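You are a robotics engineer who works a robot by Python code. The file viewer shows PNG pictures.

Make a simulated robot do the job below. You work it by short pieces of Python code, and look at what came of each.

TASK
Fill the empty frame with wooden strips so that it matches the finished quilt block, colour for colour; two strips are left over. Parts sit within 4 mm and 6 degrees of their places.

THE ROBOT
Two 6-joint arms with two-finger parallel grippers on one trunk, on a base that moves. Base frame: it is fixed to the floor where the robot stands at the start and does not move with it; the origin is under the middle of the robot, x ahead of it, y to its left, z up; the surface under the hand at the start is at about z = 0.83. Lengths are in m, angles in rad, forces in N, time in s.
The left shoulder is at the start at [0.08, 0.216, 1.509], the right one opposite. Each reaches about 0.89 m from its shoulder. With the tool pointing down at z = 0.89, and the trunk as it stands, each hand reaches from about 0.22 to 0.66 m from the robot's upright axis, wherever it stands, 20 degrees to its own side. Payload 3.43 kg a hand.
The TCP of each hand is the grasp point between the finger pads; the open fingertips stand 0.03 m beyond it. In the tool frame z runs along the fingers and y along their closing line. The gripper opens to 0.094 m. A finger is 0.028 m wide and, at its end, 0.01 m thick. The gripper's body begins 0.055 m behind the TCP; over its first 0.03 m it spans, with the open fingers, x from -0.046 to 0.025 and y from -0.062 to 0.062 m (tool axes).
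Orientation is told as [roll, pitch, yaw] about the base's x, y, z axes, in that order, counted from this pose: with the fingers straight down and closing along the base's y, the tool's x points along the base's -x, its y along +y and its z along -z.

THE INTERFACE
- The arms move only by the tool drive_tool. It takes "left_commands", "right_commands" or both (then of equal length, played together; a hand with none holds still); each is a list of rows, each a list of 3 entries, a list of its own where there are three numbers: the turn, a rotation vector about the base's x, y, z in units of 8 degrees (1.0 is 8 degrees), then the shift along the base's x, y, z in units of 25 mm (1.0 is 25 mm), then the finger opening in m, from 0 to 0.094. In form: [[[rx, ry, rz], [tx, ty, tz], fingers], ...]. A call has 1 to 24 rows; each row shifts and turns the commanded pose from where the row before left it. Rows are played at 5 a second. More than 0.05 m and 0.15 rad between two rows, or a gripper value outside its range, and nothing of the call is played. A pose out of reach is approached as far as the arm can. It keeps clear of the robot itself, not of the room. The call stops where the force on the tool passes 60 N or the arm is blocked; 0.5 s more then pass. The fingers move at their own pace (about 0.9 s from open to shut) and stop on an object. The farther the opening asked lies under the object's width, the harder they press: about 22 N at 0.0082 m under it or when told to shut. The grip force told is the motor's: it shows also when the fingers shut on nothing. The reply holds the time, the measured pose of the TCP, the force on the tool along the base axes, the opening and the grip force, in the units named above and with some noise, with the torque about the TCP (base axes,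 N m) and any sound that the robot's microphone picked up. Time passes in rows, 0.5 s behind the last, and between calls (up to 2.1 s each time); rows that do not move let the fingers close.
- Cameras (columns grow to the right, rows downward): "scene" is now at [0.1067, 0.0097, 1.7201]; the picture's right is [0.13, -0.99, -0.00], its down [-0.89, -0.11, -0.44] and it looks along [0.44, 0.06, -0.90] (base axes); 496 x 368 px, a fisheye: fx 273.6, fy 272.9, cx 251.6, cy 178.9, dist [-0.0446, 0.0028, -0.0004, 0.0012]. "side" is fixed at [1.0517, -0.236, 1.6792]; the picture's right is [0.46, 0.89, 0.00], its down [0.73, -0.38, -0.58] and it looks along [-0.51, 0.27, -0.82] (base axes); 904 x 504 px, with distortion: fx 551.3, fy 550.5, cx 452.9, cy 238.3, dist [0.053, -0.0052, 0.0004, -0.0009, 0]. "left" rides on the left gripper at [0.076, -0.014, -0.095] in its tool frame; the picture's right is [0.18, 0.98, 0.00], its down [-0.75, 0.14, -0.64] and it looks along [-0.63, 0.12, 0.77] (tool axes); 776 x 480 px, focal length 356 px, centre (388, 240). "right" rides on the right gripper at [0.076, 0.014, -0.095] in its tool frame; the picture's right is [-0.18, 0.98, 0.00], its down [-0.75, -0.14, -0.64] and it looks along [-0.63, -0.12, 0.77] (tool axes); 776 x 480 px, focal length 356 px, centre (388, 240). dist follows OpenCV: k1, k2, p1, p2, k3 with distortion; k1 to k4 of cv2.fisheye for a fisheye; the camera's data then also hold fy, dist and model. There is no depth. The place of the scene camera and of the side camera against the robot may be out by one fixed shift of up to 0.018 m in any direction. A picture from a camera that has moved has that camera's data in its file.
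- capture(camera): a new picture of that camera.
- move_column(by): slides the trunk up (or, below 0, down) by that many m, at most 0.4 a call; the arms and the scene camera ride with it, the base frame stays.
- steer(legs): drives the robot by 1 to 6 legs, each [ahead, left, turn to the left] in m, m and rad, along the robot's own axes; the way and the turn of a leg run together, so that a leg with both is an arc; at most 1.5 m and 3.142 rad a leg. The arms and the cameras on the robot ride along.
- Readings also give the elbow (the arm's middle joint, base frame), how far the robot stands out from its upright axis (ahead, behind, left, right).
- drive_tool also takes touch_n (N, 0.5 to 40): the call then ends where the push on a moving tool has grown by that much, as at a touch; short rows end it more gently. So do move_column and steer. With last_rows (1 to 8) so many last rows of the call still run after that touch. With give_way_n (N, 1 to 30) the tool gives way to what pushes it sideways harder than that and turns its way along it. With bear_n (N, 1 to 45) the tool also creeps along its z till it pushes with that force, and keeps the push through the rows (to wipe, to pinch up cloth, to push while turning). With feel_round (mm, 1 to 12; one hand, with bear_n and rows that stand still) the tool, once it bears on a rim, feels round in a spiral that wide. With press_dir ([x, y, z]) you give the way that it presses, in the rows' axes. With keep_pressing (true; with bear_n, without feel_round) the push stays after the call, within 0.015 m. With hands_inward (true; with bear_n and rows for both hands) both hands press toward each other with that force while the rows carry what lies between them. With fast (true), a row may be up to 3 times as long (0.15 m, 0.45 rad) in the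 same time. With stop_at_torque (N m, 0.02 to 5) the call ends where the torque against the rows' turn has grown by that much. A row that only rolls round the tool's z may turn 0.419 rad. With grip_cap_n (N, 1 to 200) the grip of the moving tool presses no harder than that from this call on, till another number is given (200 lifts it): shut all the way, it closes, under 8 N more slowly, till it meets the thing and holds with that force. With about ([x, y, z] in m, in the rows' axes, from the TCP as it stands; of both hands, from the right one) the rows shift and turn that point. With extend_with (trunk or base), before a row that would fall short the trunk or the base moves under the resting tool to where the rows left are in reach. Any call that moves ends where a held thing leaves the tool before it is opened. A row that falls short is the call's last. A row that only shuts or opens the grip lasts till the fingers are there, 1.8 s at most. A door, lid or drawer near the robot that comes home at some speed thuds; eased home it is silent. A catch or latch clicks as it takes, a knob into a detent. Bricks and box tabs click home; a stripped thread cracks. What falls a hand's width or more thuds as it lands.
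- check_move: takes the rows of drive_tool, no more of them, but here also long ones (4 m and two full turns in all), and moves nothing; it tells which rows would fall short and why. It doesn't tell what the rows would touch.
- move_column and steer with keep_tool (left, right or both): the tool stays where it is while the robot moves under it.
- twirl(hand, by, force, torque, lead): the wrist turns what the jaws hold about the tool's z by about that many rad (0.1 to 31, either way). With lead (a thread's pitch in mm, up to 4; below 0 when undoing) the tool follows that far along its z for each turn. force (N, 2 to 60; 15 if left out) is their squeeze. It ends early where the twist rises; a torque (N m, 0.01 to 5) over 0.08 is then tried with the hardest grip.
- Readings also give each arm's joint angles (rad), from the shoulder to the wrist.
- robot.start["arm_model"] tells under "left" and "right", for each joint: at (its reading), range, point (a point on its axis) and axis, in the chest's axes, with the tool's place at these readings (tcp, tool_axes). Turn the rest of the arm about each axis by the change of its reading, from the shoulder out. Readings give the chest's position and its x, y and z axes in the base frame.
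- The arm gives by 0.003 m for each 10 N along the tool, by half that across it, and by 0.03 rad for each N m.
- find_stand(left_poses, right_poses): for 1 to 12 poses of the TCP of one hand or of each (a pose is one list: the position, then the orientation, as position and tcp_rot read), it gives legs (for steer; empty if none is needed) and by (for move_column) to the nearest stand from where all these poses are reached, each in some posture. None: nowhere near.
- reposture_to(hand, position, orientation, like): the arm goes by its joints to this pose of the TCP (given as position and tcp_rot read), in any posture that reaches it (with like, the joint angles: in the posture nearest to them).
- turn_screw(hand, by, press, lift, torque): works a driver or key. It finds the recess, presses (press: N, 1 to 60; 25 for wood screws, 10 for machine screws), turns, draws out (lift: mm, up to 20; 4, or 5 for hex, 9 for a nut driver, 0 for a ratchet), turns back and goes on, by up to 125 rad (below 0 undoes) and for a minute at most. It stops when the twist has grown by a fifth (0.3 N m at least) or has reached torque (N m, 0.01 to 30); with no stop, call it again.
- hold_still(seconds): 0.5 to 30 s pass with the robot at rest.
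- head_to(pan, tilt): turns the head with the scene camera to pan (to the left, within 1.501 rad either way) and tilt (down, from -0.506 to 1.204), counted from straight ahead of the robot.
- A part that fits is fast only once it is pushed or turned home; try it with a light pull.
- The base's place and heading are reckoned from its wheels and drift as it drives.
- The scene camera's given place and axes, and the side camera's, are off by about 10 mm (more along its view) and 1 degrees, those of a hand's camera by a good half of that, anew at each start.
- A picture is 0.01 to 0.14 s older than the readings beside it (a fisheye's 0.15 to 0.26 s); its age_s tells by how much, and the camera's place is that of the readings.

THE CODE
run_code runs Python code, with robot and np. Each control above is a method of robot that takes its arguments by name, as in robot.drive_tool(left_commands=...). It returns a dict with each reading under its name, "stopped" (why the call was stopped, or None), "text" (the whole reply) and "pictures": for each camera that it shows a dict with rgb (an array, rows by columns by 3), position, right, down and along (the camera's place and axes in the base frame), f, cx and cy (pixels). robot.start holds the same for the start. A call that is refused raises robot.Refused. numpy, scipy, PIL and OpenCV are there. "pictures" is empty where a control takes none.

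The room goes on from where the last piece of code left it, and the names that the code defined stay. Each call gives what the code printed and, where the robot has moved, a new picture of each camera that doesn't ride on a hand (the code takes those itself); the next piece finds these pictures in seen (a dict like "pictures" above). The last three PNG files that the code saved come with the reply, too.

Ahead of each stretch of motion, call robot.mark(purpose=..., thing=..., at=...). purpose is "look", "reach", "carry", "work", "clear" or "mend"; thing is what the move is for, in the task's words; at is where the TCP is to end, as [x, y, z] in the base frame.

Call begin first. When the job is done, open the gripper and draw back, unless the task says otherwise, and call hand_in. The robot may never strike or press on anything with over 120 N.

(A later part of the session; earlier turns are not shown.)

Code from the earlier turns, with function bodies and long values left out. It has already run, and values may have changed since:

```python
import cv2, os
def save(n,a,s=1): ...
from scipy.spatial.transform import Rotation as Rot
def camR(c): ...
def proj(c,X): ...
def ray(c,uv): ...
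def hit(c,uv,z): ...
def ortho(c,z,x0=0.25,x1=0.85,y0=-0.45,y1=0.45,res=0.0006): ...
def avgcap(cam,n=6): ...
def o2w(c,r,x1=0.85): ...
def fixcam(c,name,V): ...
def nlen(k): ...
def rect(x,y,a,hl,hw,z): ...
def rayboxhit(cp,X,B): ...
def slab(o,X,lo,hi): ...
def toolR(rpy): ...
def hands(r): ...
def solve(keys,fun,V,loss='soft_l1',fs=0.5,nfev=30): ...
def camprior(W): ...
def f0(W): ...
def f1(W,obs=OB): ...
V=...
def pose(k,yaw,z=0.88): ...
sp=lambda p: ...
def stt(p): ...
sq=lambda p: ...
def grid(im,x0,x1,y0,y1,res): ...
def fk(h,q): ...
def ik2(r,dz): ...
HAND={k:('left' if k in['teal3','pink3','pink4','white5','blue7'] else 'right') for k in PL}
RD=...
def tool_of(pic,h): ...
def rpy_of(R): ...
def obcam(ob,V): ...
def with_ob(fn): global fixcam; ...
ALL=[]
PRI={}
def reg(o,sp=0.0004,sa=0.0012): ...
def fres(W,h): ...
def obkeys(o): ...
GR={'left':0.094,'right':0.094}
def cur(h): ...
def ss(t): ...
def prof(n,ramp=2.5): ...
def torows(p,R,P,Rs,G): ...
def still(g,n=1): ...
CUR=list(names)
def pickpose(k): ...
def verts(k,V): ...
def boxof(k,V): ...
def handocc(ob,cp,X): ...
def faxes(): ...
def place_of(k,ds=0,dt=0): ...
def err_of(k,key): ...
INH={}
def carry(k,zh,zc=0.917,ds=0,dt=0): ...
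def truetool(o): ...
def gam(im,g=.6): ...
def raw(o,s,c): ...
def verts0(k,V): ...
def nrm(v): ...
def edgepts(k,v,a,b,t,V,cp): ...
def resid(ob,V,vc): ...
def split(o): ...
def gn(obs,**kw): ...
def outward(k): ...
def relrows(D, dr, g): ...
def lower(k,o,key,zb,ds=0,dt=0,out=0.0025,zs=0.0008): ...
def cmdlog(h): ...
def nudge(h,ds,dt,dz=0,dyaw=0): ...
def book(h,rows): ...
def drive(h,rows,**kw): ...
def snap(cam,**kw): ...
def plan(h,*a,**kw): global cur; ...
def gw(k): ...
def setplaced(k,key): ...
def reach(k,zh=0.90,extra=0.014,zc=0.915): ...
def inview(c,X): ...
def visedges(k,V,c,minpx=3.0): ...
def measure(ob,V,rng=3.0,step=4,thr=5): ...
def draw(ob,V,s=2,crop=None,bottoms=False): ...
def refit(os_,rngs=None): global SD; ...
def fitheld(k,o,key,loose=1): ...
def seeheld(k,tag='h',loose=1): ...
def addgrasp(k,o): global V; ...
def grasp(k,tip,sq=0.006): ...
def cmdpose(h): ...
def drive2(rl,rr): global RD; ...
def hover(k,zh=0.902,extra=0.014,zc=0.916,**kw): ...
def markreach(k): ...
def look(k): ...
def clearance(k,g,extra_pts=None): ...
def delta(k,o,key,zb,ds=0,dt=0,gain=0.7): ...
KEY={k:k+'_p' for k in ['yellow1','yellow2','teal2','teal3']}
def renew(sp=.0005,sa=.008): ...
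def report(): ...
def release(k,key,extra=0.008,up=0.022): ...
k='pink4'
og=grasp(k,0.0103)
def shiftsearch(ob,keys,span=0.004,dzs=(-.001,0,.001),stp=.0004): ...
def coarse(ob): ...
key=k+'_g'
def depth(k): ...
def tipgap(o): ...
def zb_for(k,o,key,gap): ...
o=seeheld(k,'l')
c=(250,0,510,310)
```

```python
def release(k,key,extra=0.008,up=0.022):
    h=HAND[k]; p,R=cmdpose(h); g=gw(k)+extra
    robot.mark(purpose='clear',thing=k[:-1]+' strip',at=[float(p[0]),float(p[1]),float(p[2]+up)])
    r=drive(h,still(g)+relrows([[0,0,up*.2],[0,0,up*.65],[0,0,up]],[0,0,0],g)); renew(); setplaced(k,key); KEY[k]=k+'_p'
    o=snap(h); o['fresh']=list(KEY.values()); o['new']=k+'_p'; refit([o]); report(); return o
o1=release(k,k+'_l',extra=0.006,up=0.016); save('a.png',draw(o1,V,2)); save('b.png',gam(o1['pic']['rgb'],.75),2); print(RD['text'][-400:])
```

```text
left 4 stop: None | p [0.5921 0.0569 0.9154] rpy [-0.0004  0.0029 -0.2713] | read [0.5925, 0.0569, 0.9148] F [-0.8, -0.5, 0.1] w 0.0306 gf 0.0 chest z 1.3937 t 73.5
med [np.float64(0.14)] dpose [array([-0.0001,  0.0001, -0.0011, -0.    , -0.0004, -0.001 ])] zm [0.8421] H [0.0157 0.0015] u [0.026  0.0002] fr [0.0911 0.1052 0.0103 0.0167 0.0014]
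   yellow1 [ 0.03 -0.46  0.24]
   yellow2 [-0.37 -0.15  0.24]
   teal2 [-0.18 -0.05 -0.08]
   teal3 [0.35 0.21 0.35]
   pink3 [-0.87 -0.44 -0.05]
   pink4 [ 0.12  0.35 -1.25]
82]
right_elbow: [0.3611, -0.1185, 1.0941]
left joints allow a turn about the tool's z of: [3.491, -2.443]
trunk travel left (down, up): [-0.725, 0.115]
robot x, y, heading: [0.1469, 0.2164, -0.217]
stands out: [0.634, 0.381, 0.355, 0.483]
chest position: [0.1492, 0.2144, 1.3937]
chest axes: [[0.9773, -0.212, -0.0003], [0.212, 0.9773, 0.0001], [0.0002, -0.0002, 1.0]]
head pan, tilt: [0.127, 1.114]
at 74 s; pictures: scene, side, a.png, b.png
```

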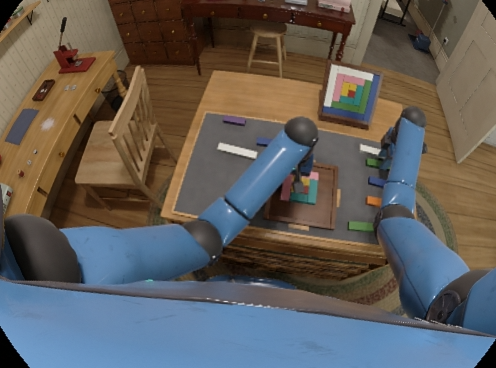

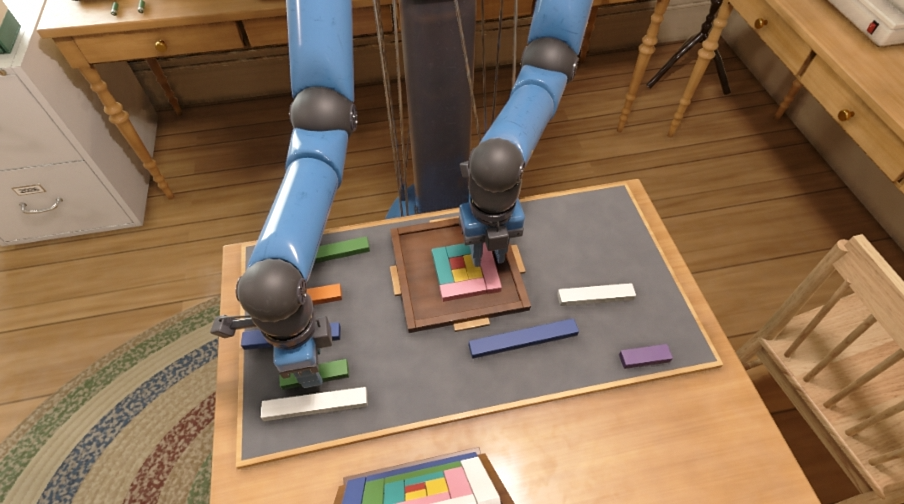

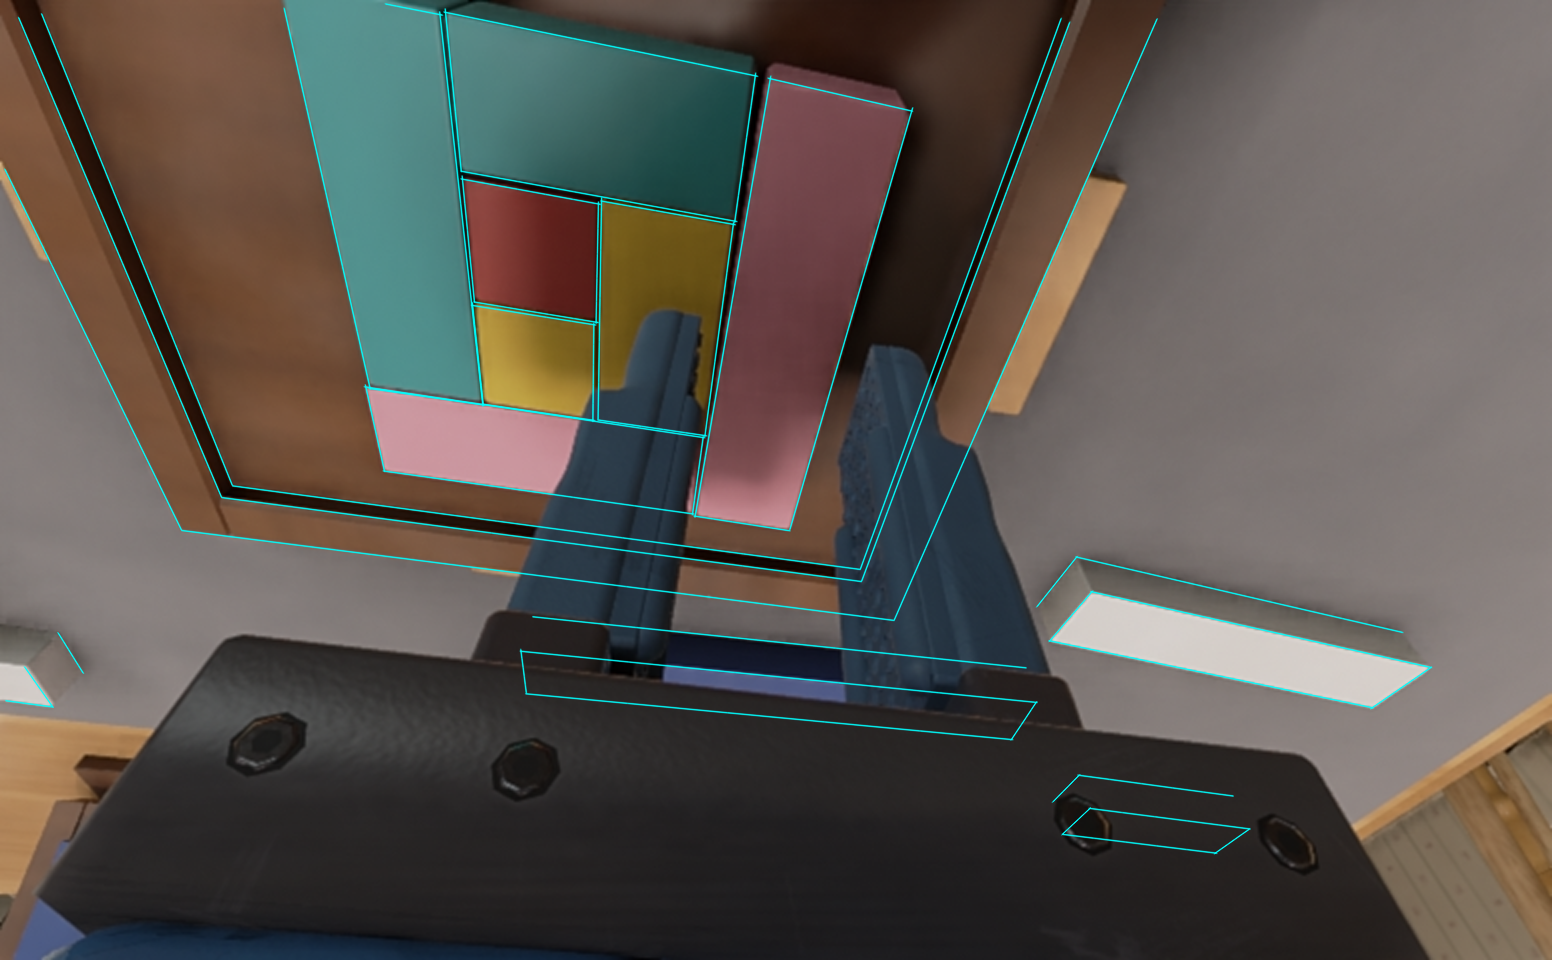

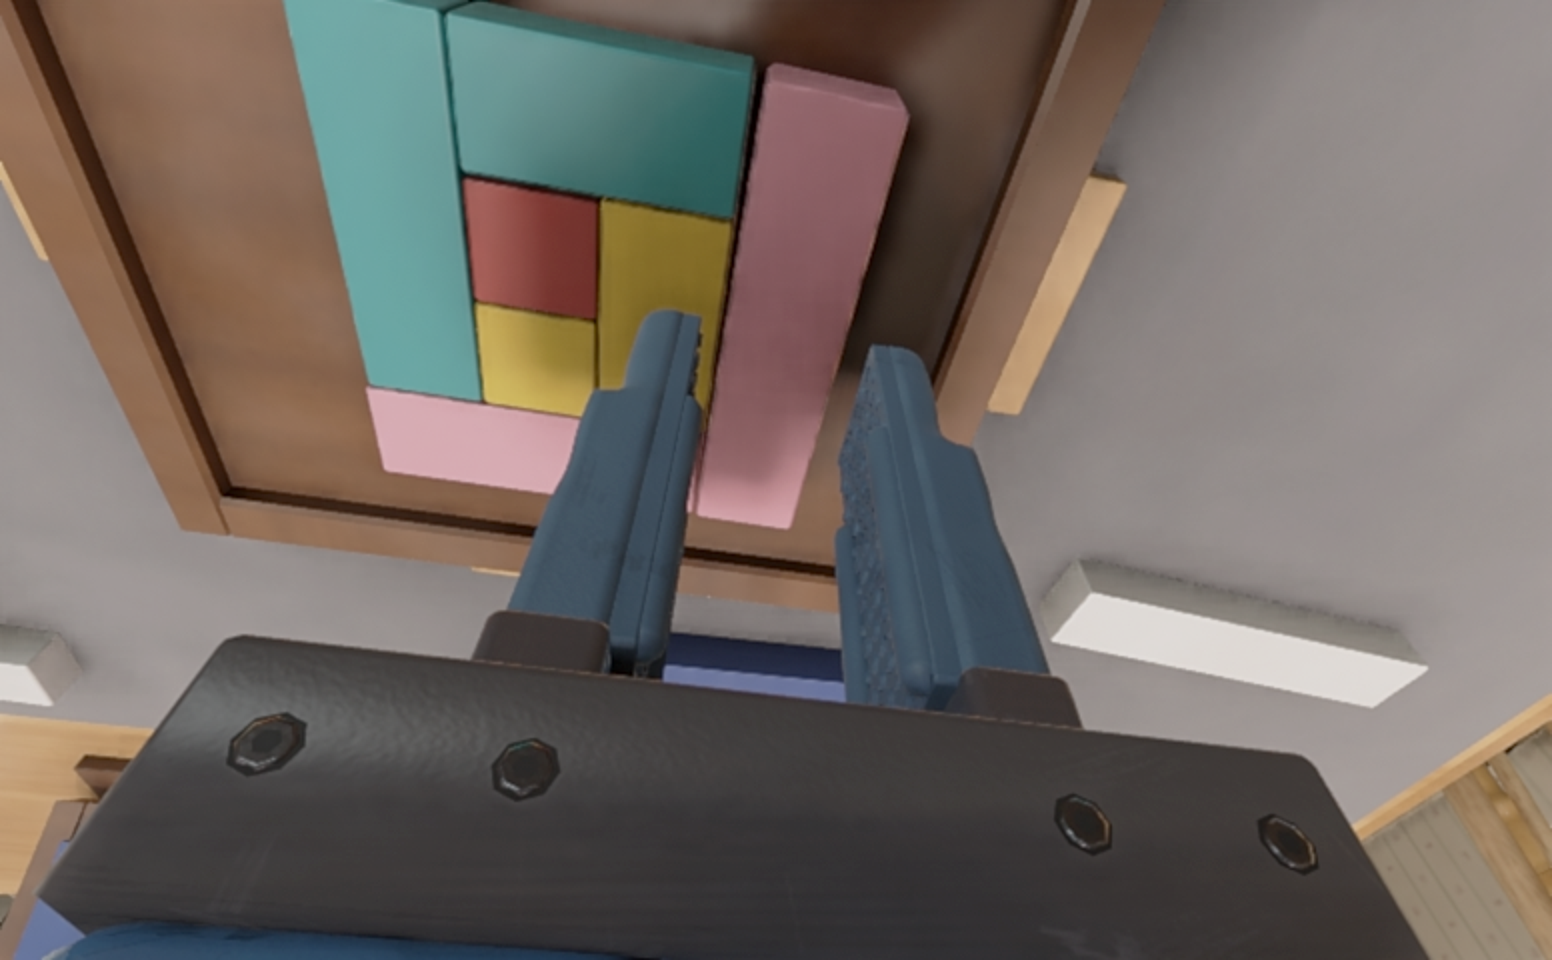

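```python
def grasp(k,tip,sq=0.006,other=None):
    h=HAND[k]; xy,a=pickpose(k); z=V['zm'][0]+V['fing'][2]+tip
    rows=plan(h,[*xy,z],a,n=3)+still(GR[h])+still(gw(k)-sq)
    if other is None: drive(h,rows)
    else:
        rows+=still(gw(k)-sq,4); drive2(*((other,rows) if h=='right' else (rows,other)))
    CUR.remove(k); key=k+'_g'; V[key]=np.r_[V[k],V['zm'][0]+V['H'][0]/2,0,0]
    o=snap(h); o['objs'].append(key); addgrasp(k,o); PRI[key]=(V[key].copy(),np.array([.002,.002,.02,.0005,.002,.002])); refit([o]); PRI.pop(key); p,R=truetool(o)
    INH[k]=(R.T@(V[key][[0,1,3]]-p),V[key][2]-rpy_of(R)[2],R.T@Rot.from_euler('z',V[key][2]).as_matrix()); print('in hand',INH[k][:2],'depth',depth(k),'moved',V[key][:3]-V[k],'tool err',p-[*xy,z],rpy_of(R)-[0,0,a])
    assert abs(RD[h+'_grip_width']-gw(k))<0.003
    return o
k='green4'; o=look(k); markreach(k)
og=grasp(k,0.0106,other=hover('white5',zh=0.905,zc=0.918)); c=(280,0,490,310); save('a.png',gam(np.hstack([draw(og,V,3,c),raw(og,3,c)])))
carry(k,0.915,zc=0.922,ds=-0.003); o=seeheld(k); save('b.png',draw(o,V,2)); print(RD['right_joint angles'])
```

```text
med [np.float64(0.15)] dpose [array([-0.0003, -0.0001,  0.0001,  0.0009,  0.0006, -0.    ])] zm [0.8421] H [0.0157 0.0015] u [0.026  0.0002] fr [0.0911 0.1052 0.0103 0.0167 0.0014]
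pick shift [ 0. -0.] 0.001086788444708775 tool [-0.0006  0.0007  0.9028] [ 0.0007 -0.0011  0.0026]
both 13 stop None [([0.7233, 0.1989, 0.9043], [-0.1, -0.9, -0.8], 0.0387), ([0.641, -0.2799, 0.8822], [0.8, -0.4, 0.7], 0.0245)] [0.1491, 0.2146, 1.3937] 76.4
med [np.float64(0.13)] dpose [array([ 0.0005,  0.0004, -0.001 ,  0.0007,  0.0005, -0.0008])] zm [0.8421] H [0.0157 0.0015] u [0.026  0.0002] fr [0.0911 0.1052 0.0103 0.0167 0.0014]
in hand (array([-0.0008, -0.    ,  0.0328]), np.float64(0.013013888853714795)) depth 0.005270467506300759 moved [ 0.0009 -0.      0.0143] tool err [ 0.0006 -0.0009 -0.0002] [ 0.001  -0.0014  0.0013]
right 13 stop: None | p [0.5154 0.0386 0.9144] rpy [-0.0045  0.0066  1.2995] | read [0.5159, 0.0384, 0.9154] F [-0.3, 0.7, -0.2] w 0.0245 gf 12.7 chest z 1.3937 t 79.5
med [np.float64(0.16)] dpose [array([ 0.0001,  0.0001,  0.0007, -0.0007, -0.0015,  0.0003])] zm [0.8421] H [0.0157 0.0015] u [0.026  0.0002] fr [0.0911 0.1052 0.0103 0.0167 0.0014]
held, as gripped: err [-3.8038  0.7403  0.6866] over floor 22.09 tilt [-0.0071  0.0084]
held, as seen:    err [-3.5795  0.7067  0.375 ] over floor 22.22 tilt [-0.0079  0.0103]
[-0.368, -0.016, 0.0, 1.986, -0.01, -1.967, -1.148]
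at 79 s; pictures: scene, side, a.png, b.png
```

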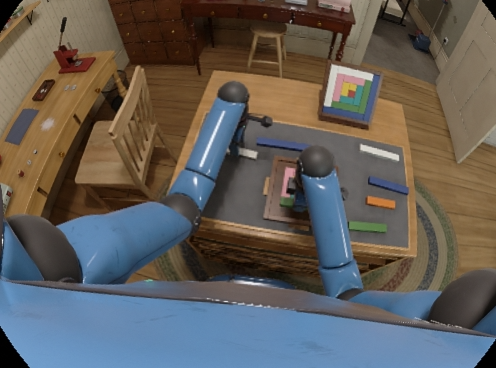

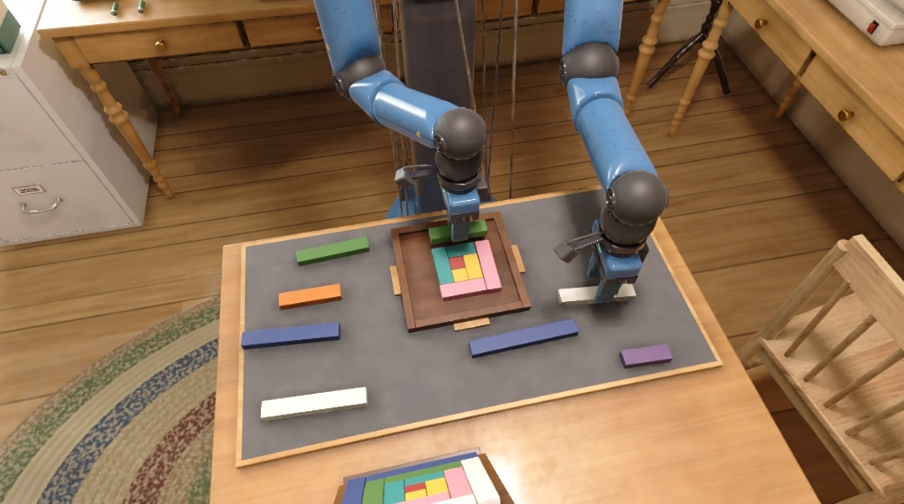

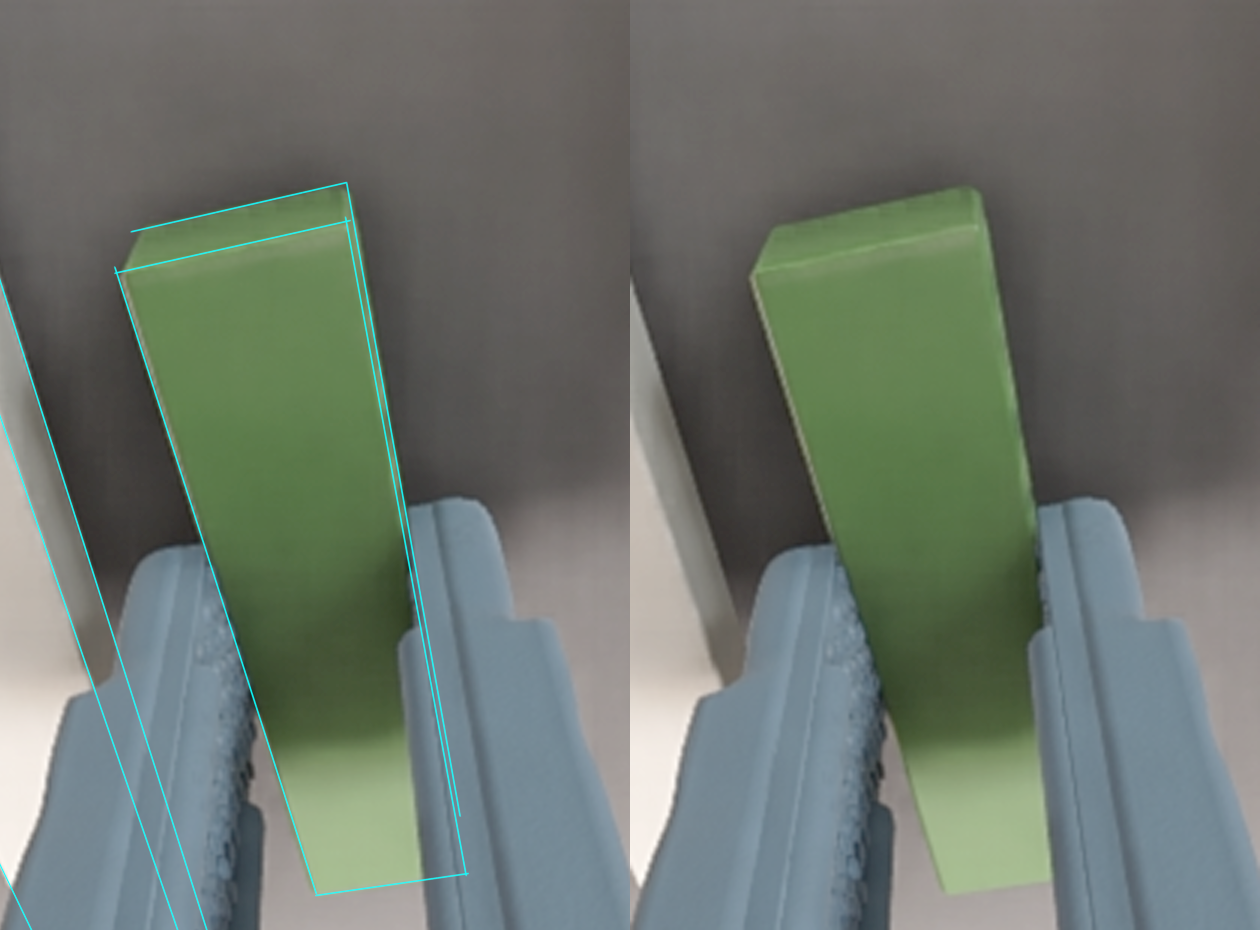

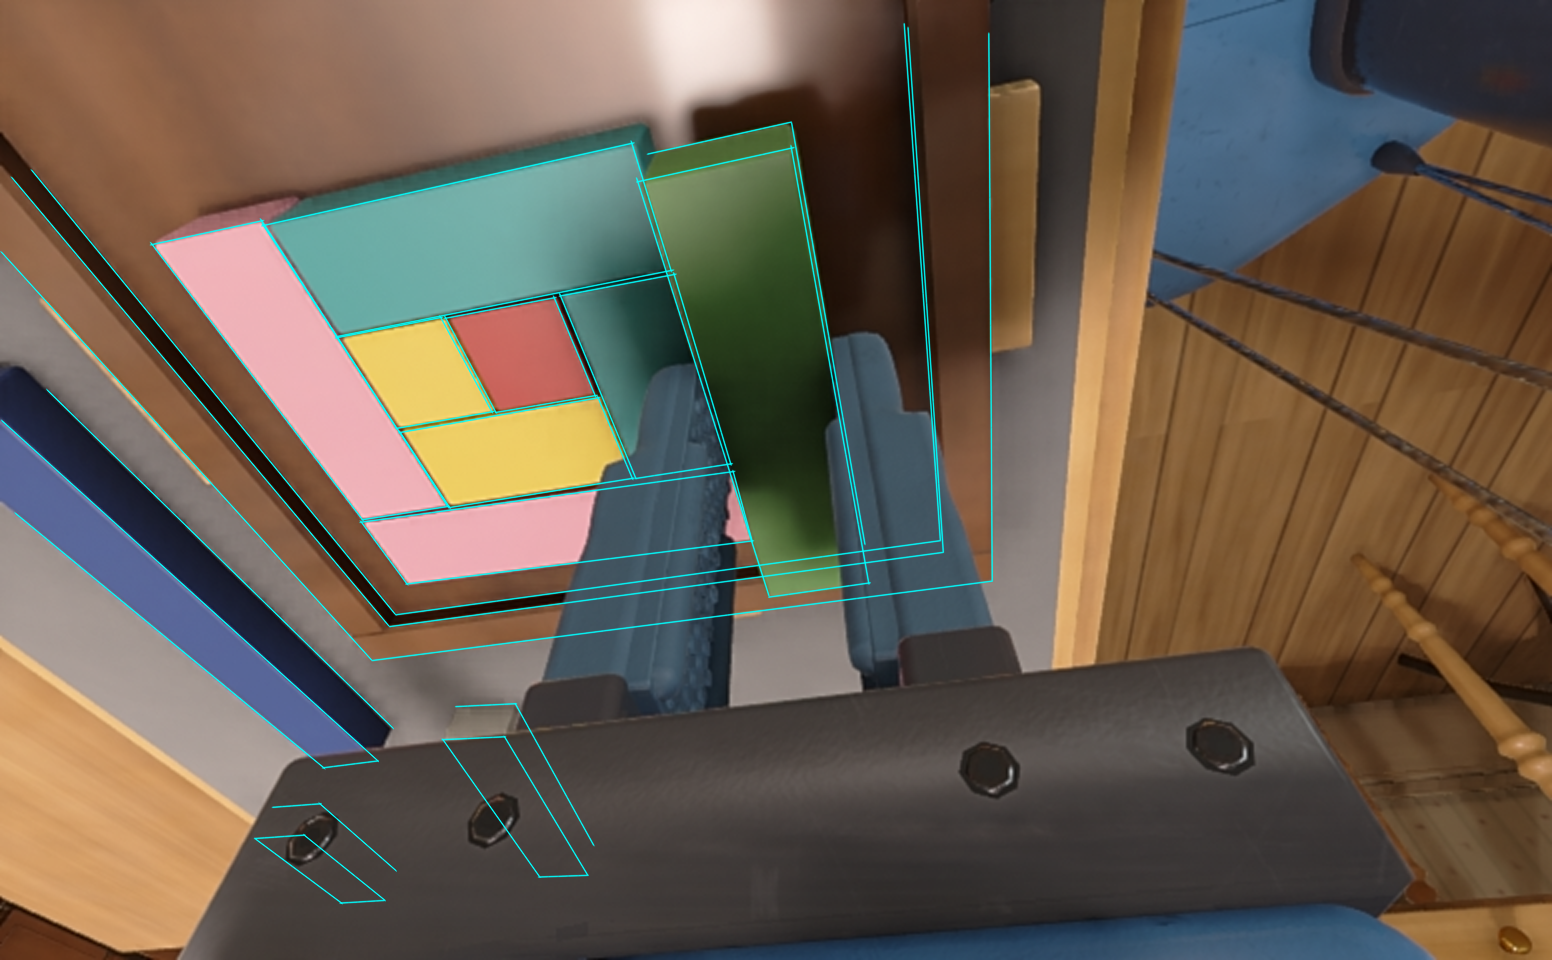

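```python
vis_old=visedges
def visedges(k,V,c,minpx=3.0):
    E=vis_old(k,V,c,minpx)
    if minpx>0 and not k.startswith('frame') and c['position'][2]<1.06: E=[e for e in E if e[2]>7]
    return E
for x in ALL: measure(x,V,rng=2.5)
SD=gn(ALL); key=k+'_g'; PRI[key]=(V[key].copy(),np.array([.002,.002,.02,.0005,.002,.002])); refit([og]); PRI.pop(key)
fitheld(k,o,k+'_h'); print(INH[k][:2],depth(k)); report(); print(err_of('red1','red1'))
save('a.png',gam(np.hstack([draw(og,V,3,c),draw(o,V,3,c)])))
```

```text
med [np.float64(0.15)] dpose [array([ 0.0006,  0.0004, -0.0011,  0.0008,  0.0006, -0.0009])] zm [0.8421] H [0.0156 0.0014] u [0.026  0.0003] fr [0.0911 0.1052 0.0103 0.0168 0.0014]
med [np.float64(0.16)] dpose [array([ 0.0002,  0.    ,  0.0007, -0.0007, -0.0015,  0.0004])] zm [0.8421] H [0.0156 0.0014] u [0.026  0.0003] fr [0.0911 0.1052 0.0103 0.0168 0.0014]
held, as gripped: err [-3.7608  0.7282  0.6958] over floor 22.03 tilt [-0.0072  0.0084]
held, as seen:    err [-3.5313  0.6929  0.3828] over floor 22.16 tilt [-0.008   0.0105]
(array([-0.0007, -0.    ,  0.0328]), np.float64(0.013466280288479293)) 0.0052906340184213155
   yellow1 [ 0.23 -0.31  0.11]
   yellow2 [-0.1  -0.19  0.26]
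   teal2 [-0.18 -0.13 -0.07]
   teal3 [0.25 0.14 0.35]
   pink3 [-1.   -0.49 -0.02]
   pink4 [ 0.07  0.3  -1.21]
[ 0.2165 -0.0117  0.0412]
at 79 s; pictures: a.png
```

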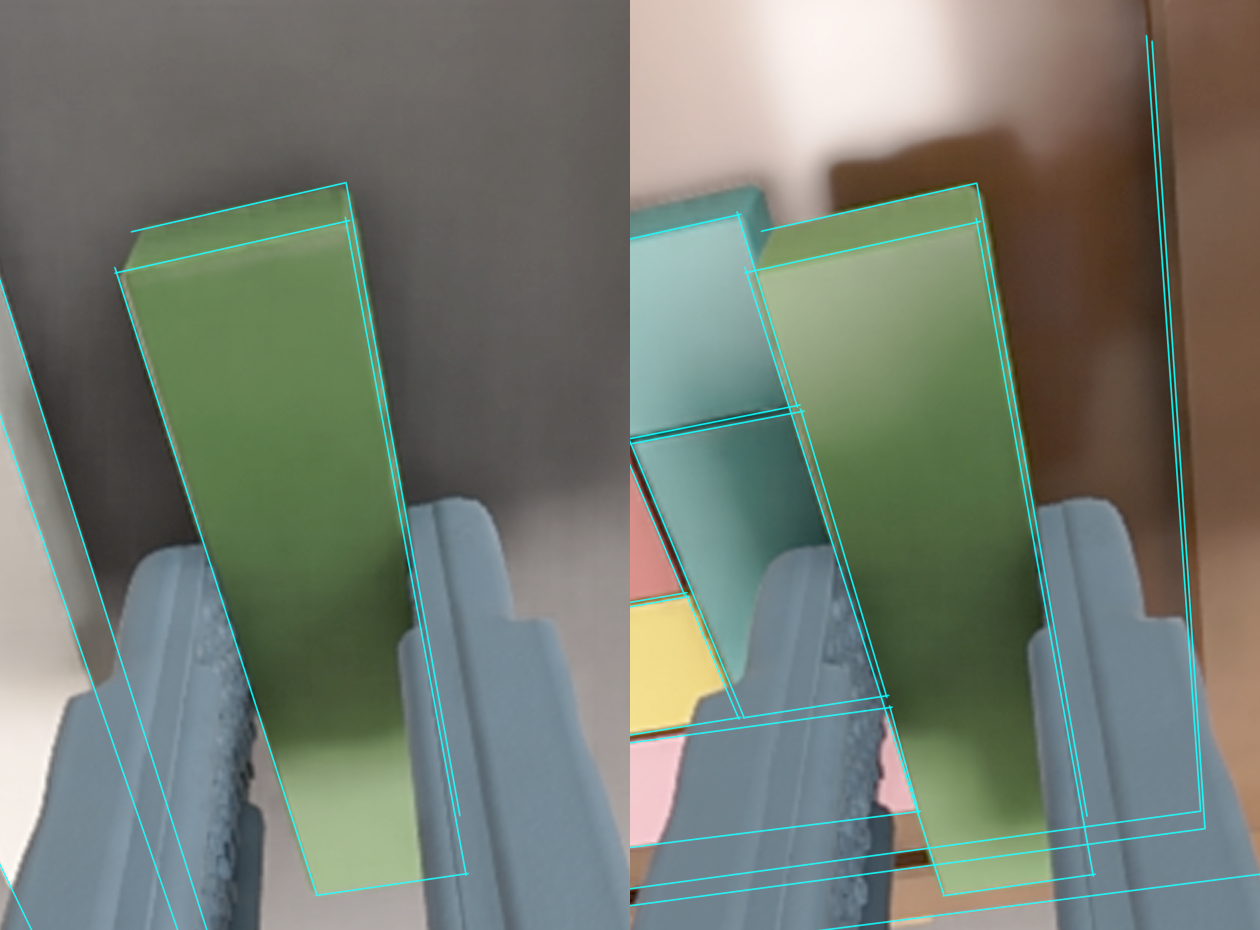

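```python
lower(k,o,k+'_h',zb_for(k,o,k+'_h',0.0001),ds=0.0018,dt=-0.0002,out=0.0042)
renew(); o=seeheld(k,'l'); o['contact']=True; print('tip gap',tipgap(o)); c=(230,0,490,310); save('a.png',gam(np.hstack([draw(o,V,3,c),raw(o,3,c)]))); report()
```

```text
right 7 stop: None | p [0.5202 0.0367 0.8979] rpy [0.0067 0.0006 1.2966] | read [0.5211, 0.0365, 0.8981] F [-2.0, 0.4, 0.2] w 0.0245 gf 13.3 chest z 1.3935 t 81.0
med [np.float64(0.15)] dpose [array([-0.0003,  0.    ,  0.0004,  0.0001, -0.0017,  0.0008])] zm [0.8422] H [0.0157 0.0014] u [0.026  0.0003] fr [0.0911 0.1052 0.0103 0.0168 0.0014]
held, as gripped: err [0.6762 0.237  0.5524] over floor 5.30 tilt [0.0038 0.0014]
held, as seen:    err [0.803  0.2005 0.1123] over floor 5.42 tilt [0.0036 0.0018]
tip gap -0.08105567280626037
   yellow1 [ 0.63 -0.45  0.19]
   yellow2 [ 0.64 -0.19  0.4 ]
   teal2 [ 0.95 -0.44  0.07]
   teal3 [ 0.93 -0.12  0.16]
   pink3 [-0.5  -0.66  0.35]
   pink4 [ 0.22  0.15 -0.87]
at 81 s; pictures: scene, side, a.png
```

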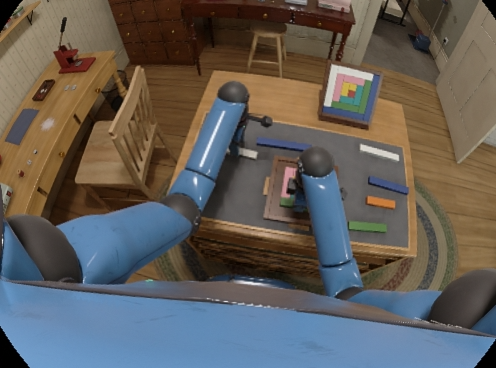

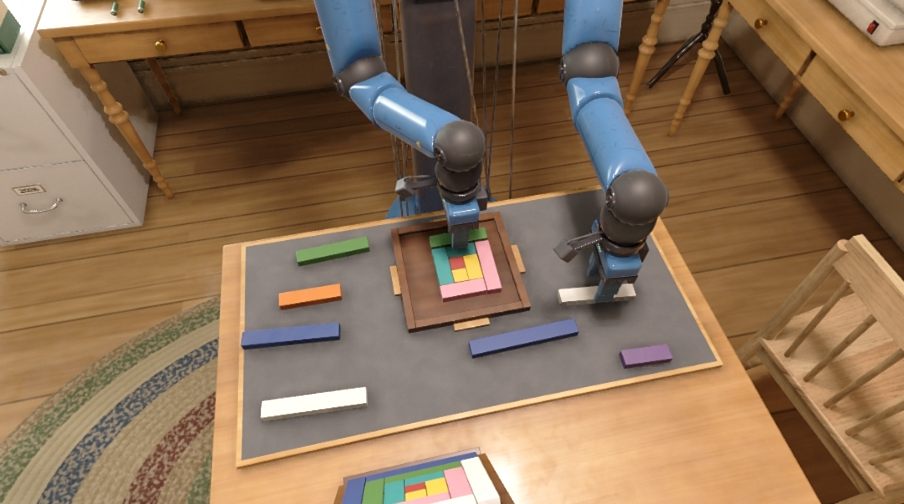

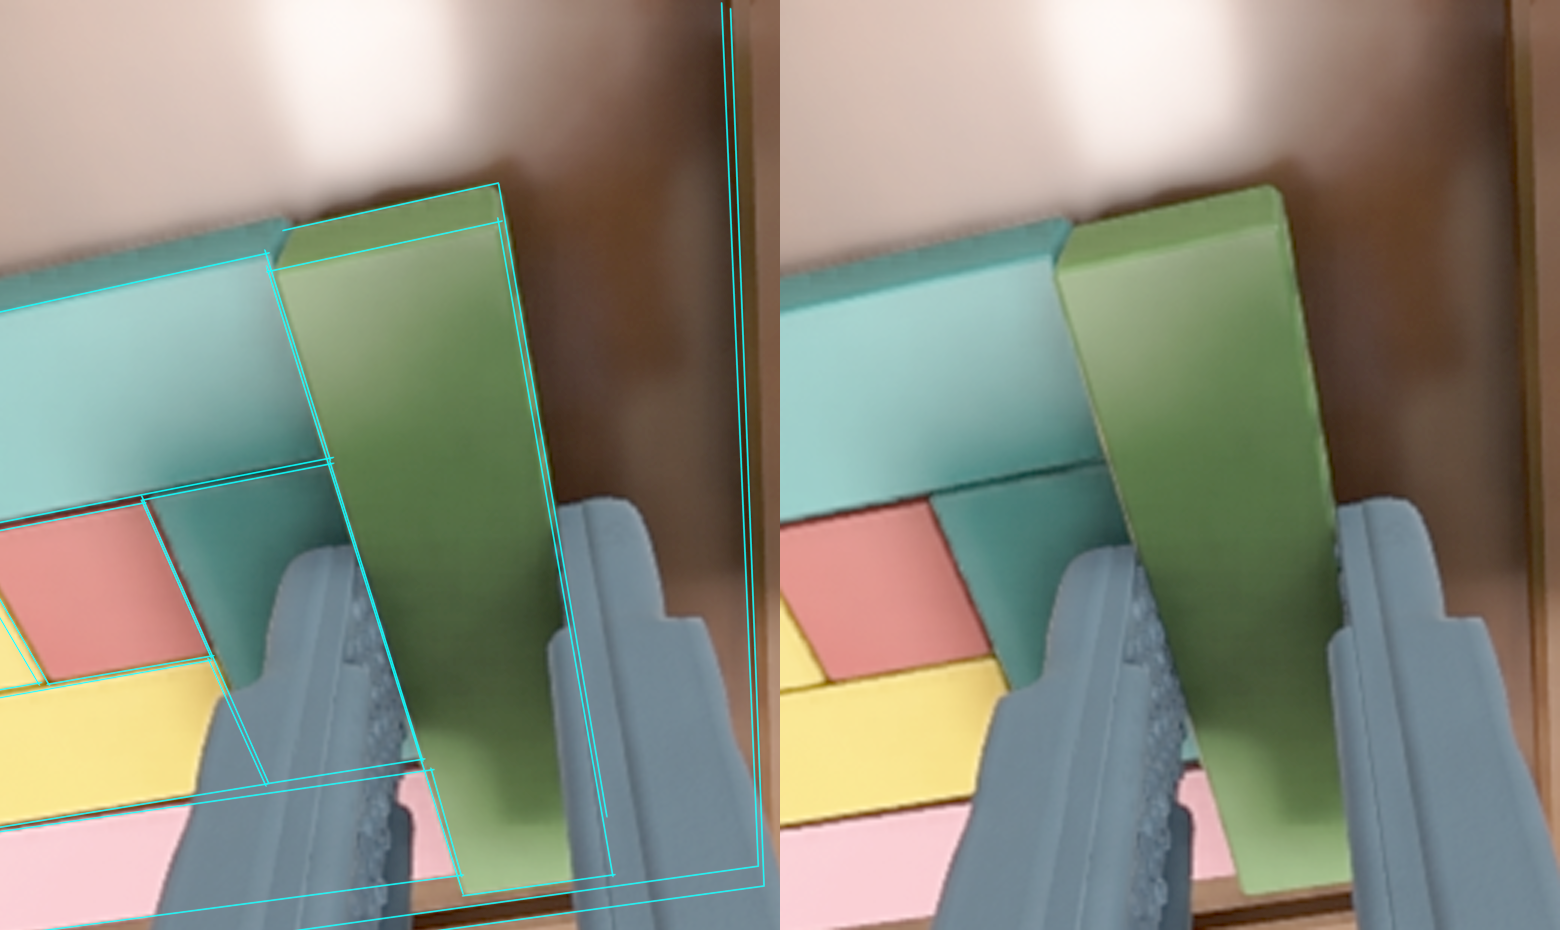

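```python
o1=release(k,k+'_l',extra=0.006,up=0.016); save('a.png',draw(o1,V,2))
if abs(err_of(k,KEY[k])).max()<2.5:
    k='green5'; markreach(k); drive('right',hover(k,zh=0.905,zc=0.914)); o=look(k); save('b.png',draw(o,V,2))
```

```text
right 4 stop: None | p [0.5218 0.0362 0.9141] rpy [ 0.0049 -0.0003  1.29  ] | read [0.5233, 0.0365, 0.9144] F [0.0, -0.1, -0.4] w 0.031 gf 0.0 chest z 1.3935 t 82.8
med [np.float64(0.14)] dpose [array([-0.0006, -0.    , -0.0006,  0.0012, -0.0006,  0.0003])] zm [0.8421] H [0.0157 0.0014] u [0.026  0.0003] fr [0.0911 0.1052 0.0104 0.0168 0.0014]
   yellow1 [-0.41 -0.45  0.09]
   yellow2 [ 0.96 -0.54  0.25]
   teal2 [ 0.92 -1.14  0.04]
   teal3 [ 1.05 -0.18  0.2 ]
   pink3 [-0.24 -0.7   0.28]
   pink4 [ 0.52  0.05 -0.73]
   green4 [ 0.74  0.11 -0.09]
right 8 stop: None | p [ 0.4293 -0.1735  0.9049] rpy [-0.0028 -0.0025  1.3631] | read [0.4308, -0.1739, 0.906] F [0.1, 0.4, -0.5] w 0.0388 gf 0.1 chest z 1.3935 t 84.9
med [np.float64(0.09)] dpose [array([-0.0006, -0.0004,  0.0008,  0.0016, -0.0004, -0.002 ])] zm [0.8421] H [0.0157 0.0015] u [0.026  0.0002] fr [0.0911 0.1052 0.0103 0.0168 0.0014]
pick shift [-0.0001 -0.0001] 0.0072453300375578955 tool [-0.0007 -0.0005  0.9059] [-0.0029 -0.0042  0.0046]
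at 85 s; pictures: scene, side, a.png, b.png
```

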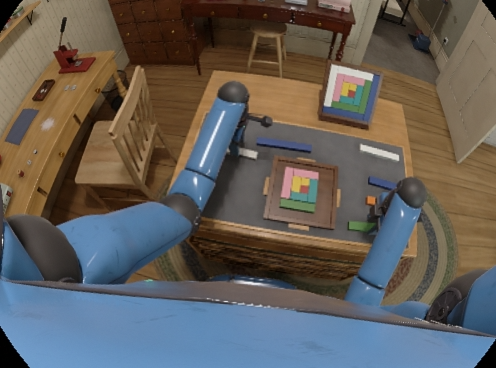

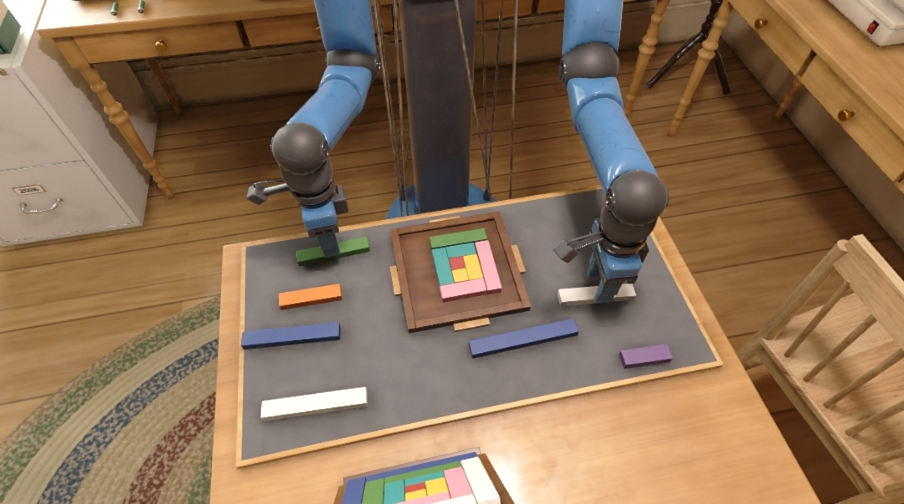

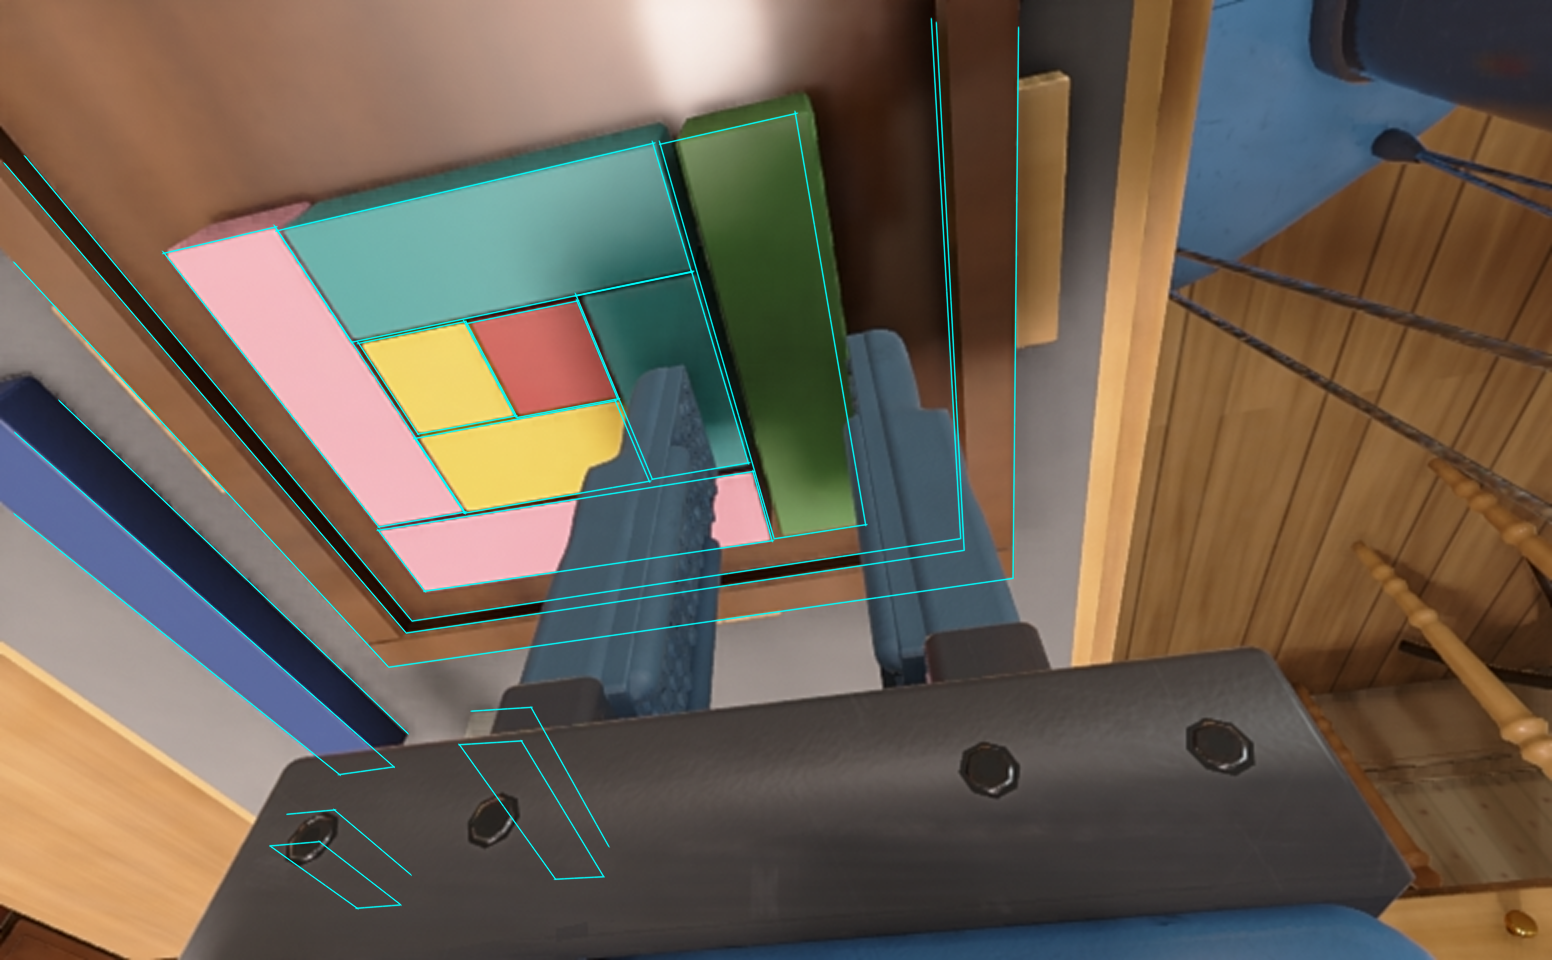

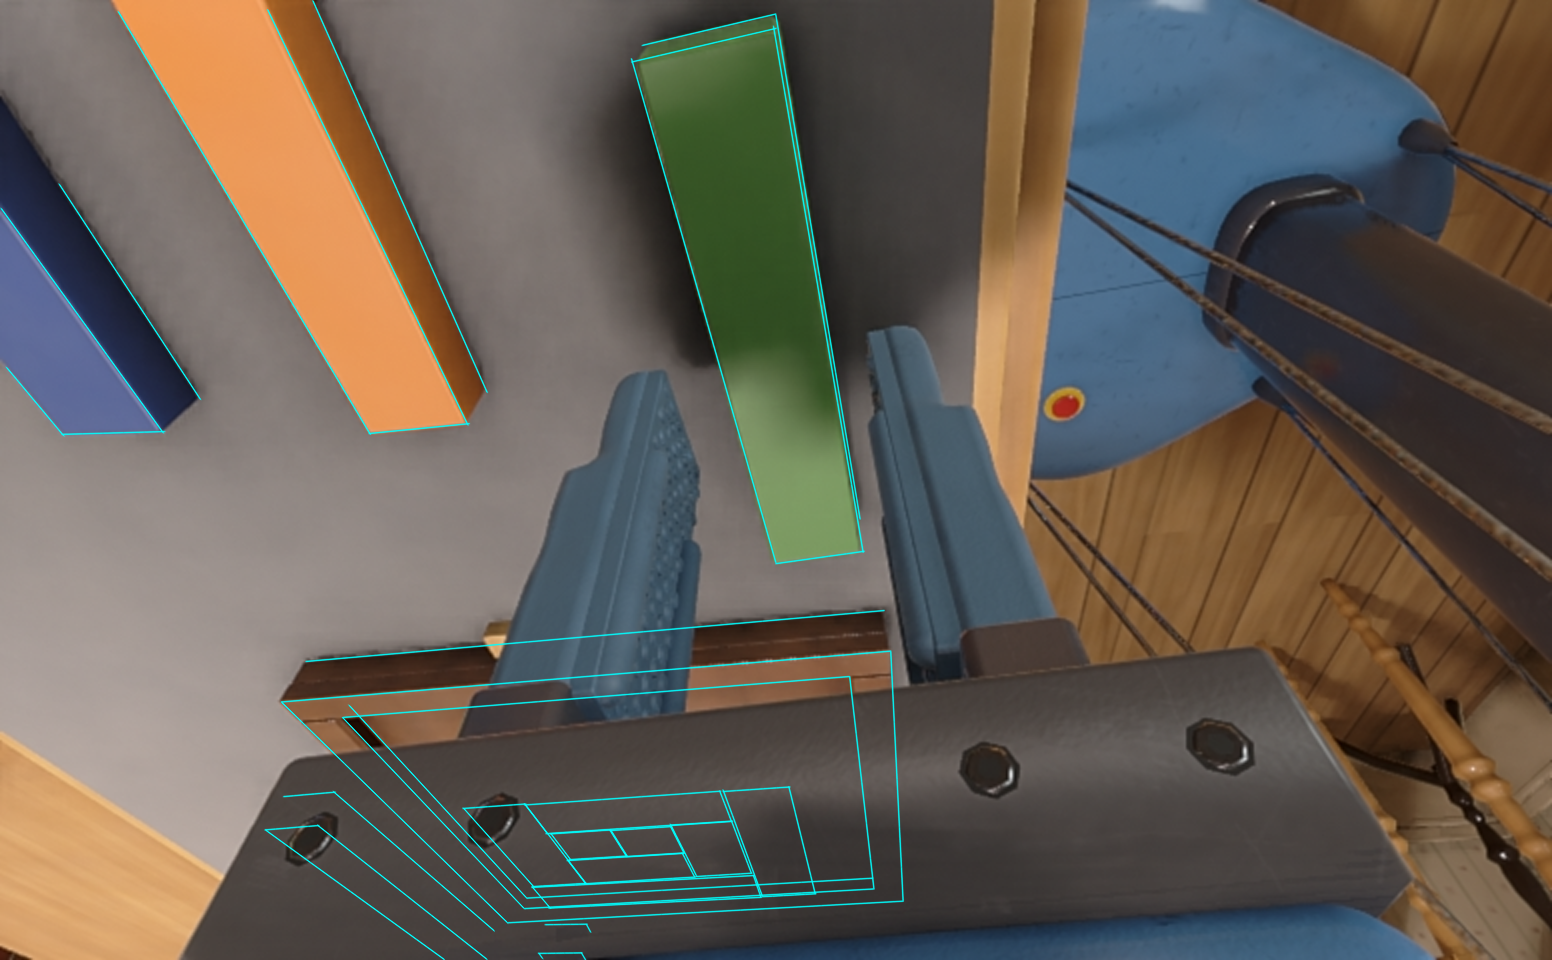

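```python
kk=KEY['green4']; a_,n_,l_=faxes(); V[kk]=V[kk]+np.r_[-0.0028*n_,-0.012]; PRI[kk]=(V[kk].copy(),np.array([.003,.003,.03]))
for rng in (4,3,2.5): measure(o1,V,rng=rng); gn([o1],free=[kk],extra=False)
os_=snap('side',n=8); measure(os_,V,rng=2); SD=gn(ALL); report()
c=(280,30,500,290); save('a.png',gam(np.hstack([draw(o1,V,3.5,c),raw(o1,3.5,c)]))); c=(385,205,540,335); save('b.png',np.hstack([draw(os_,V,5,c),raw(os_,5,c)]))
```

```text
yellow1 [-0.5  -0.48  0.03]
   yellow2 [ 1.01 -0.48  0.26]
   teal2 [ 1.03 -1.14  0.03]
   teal3 [ 1.1  -0.24  0.16]
   pink3 [-0.14 -0.75  0.26]
   pink4 [ 0.61  0.01 -0.75]
   green4 [-1.7   0.08 -0.37]
at 85 s; pictures: a.png, b.png
```

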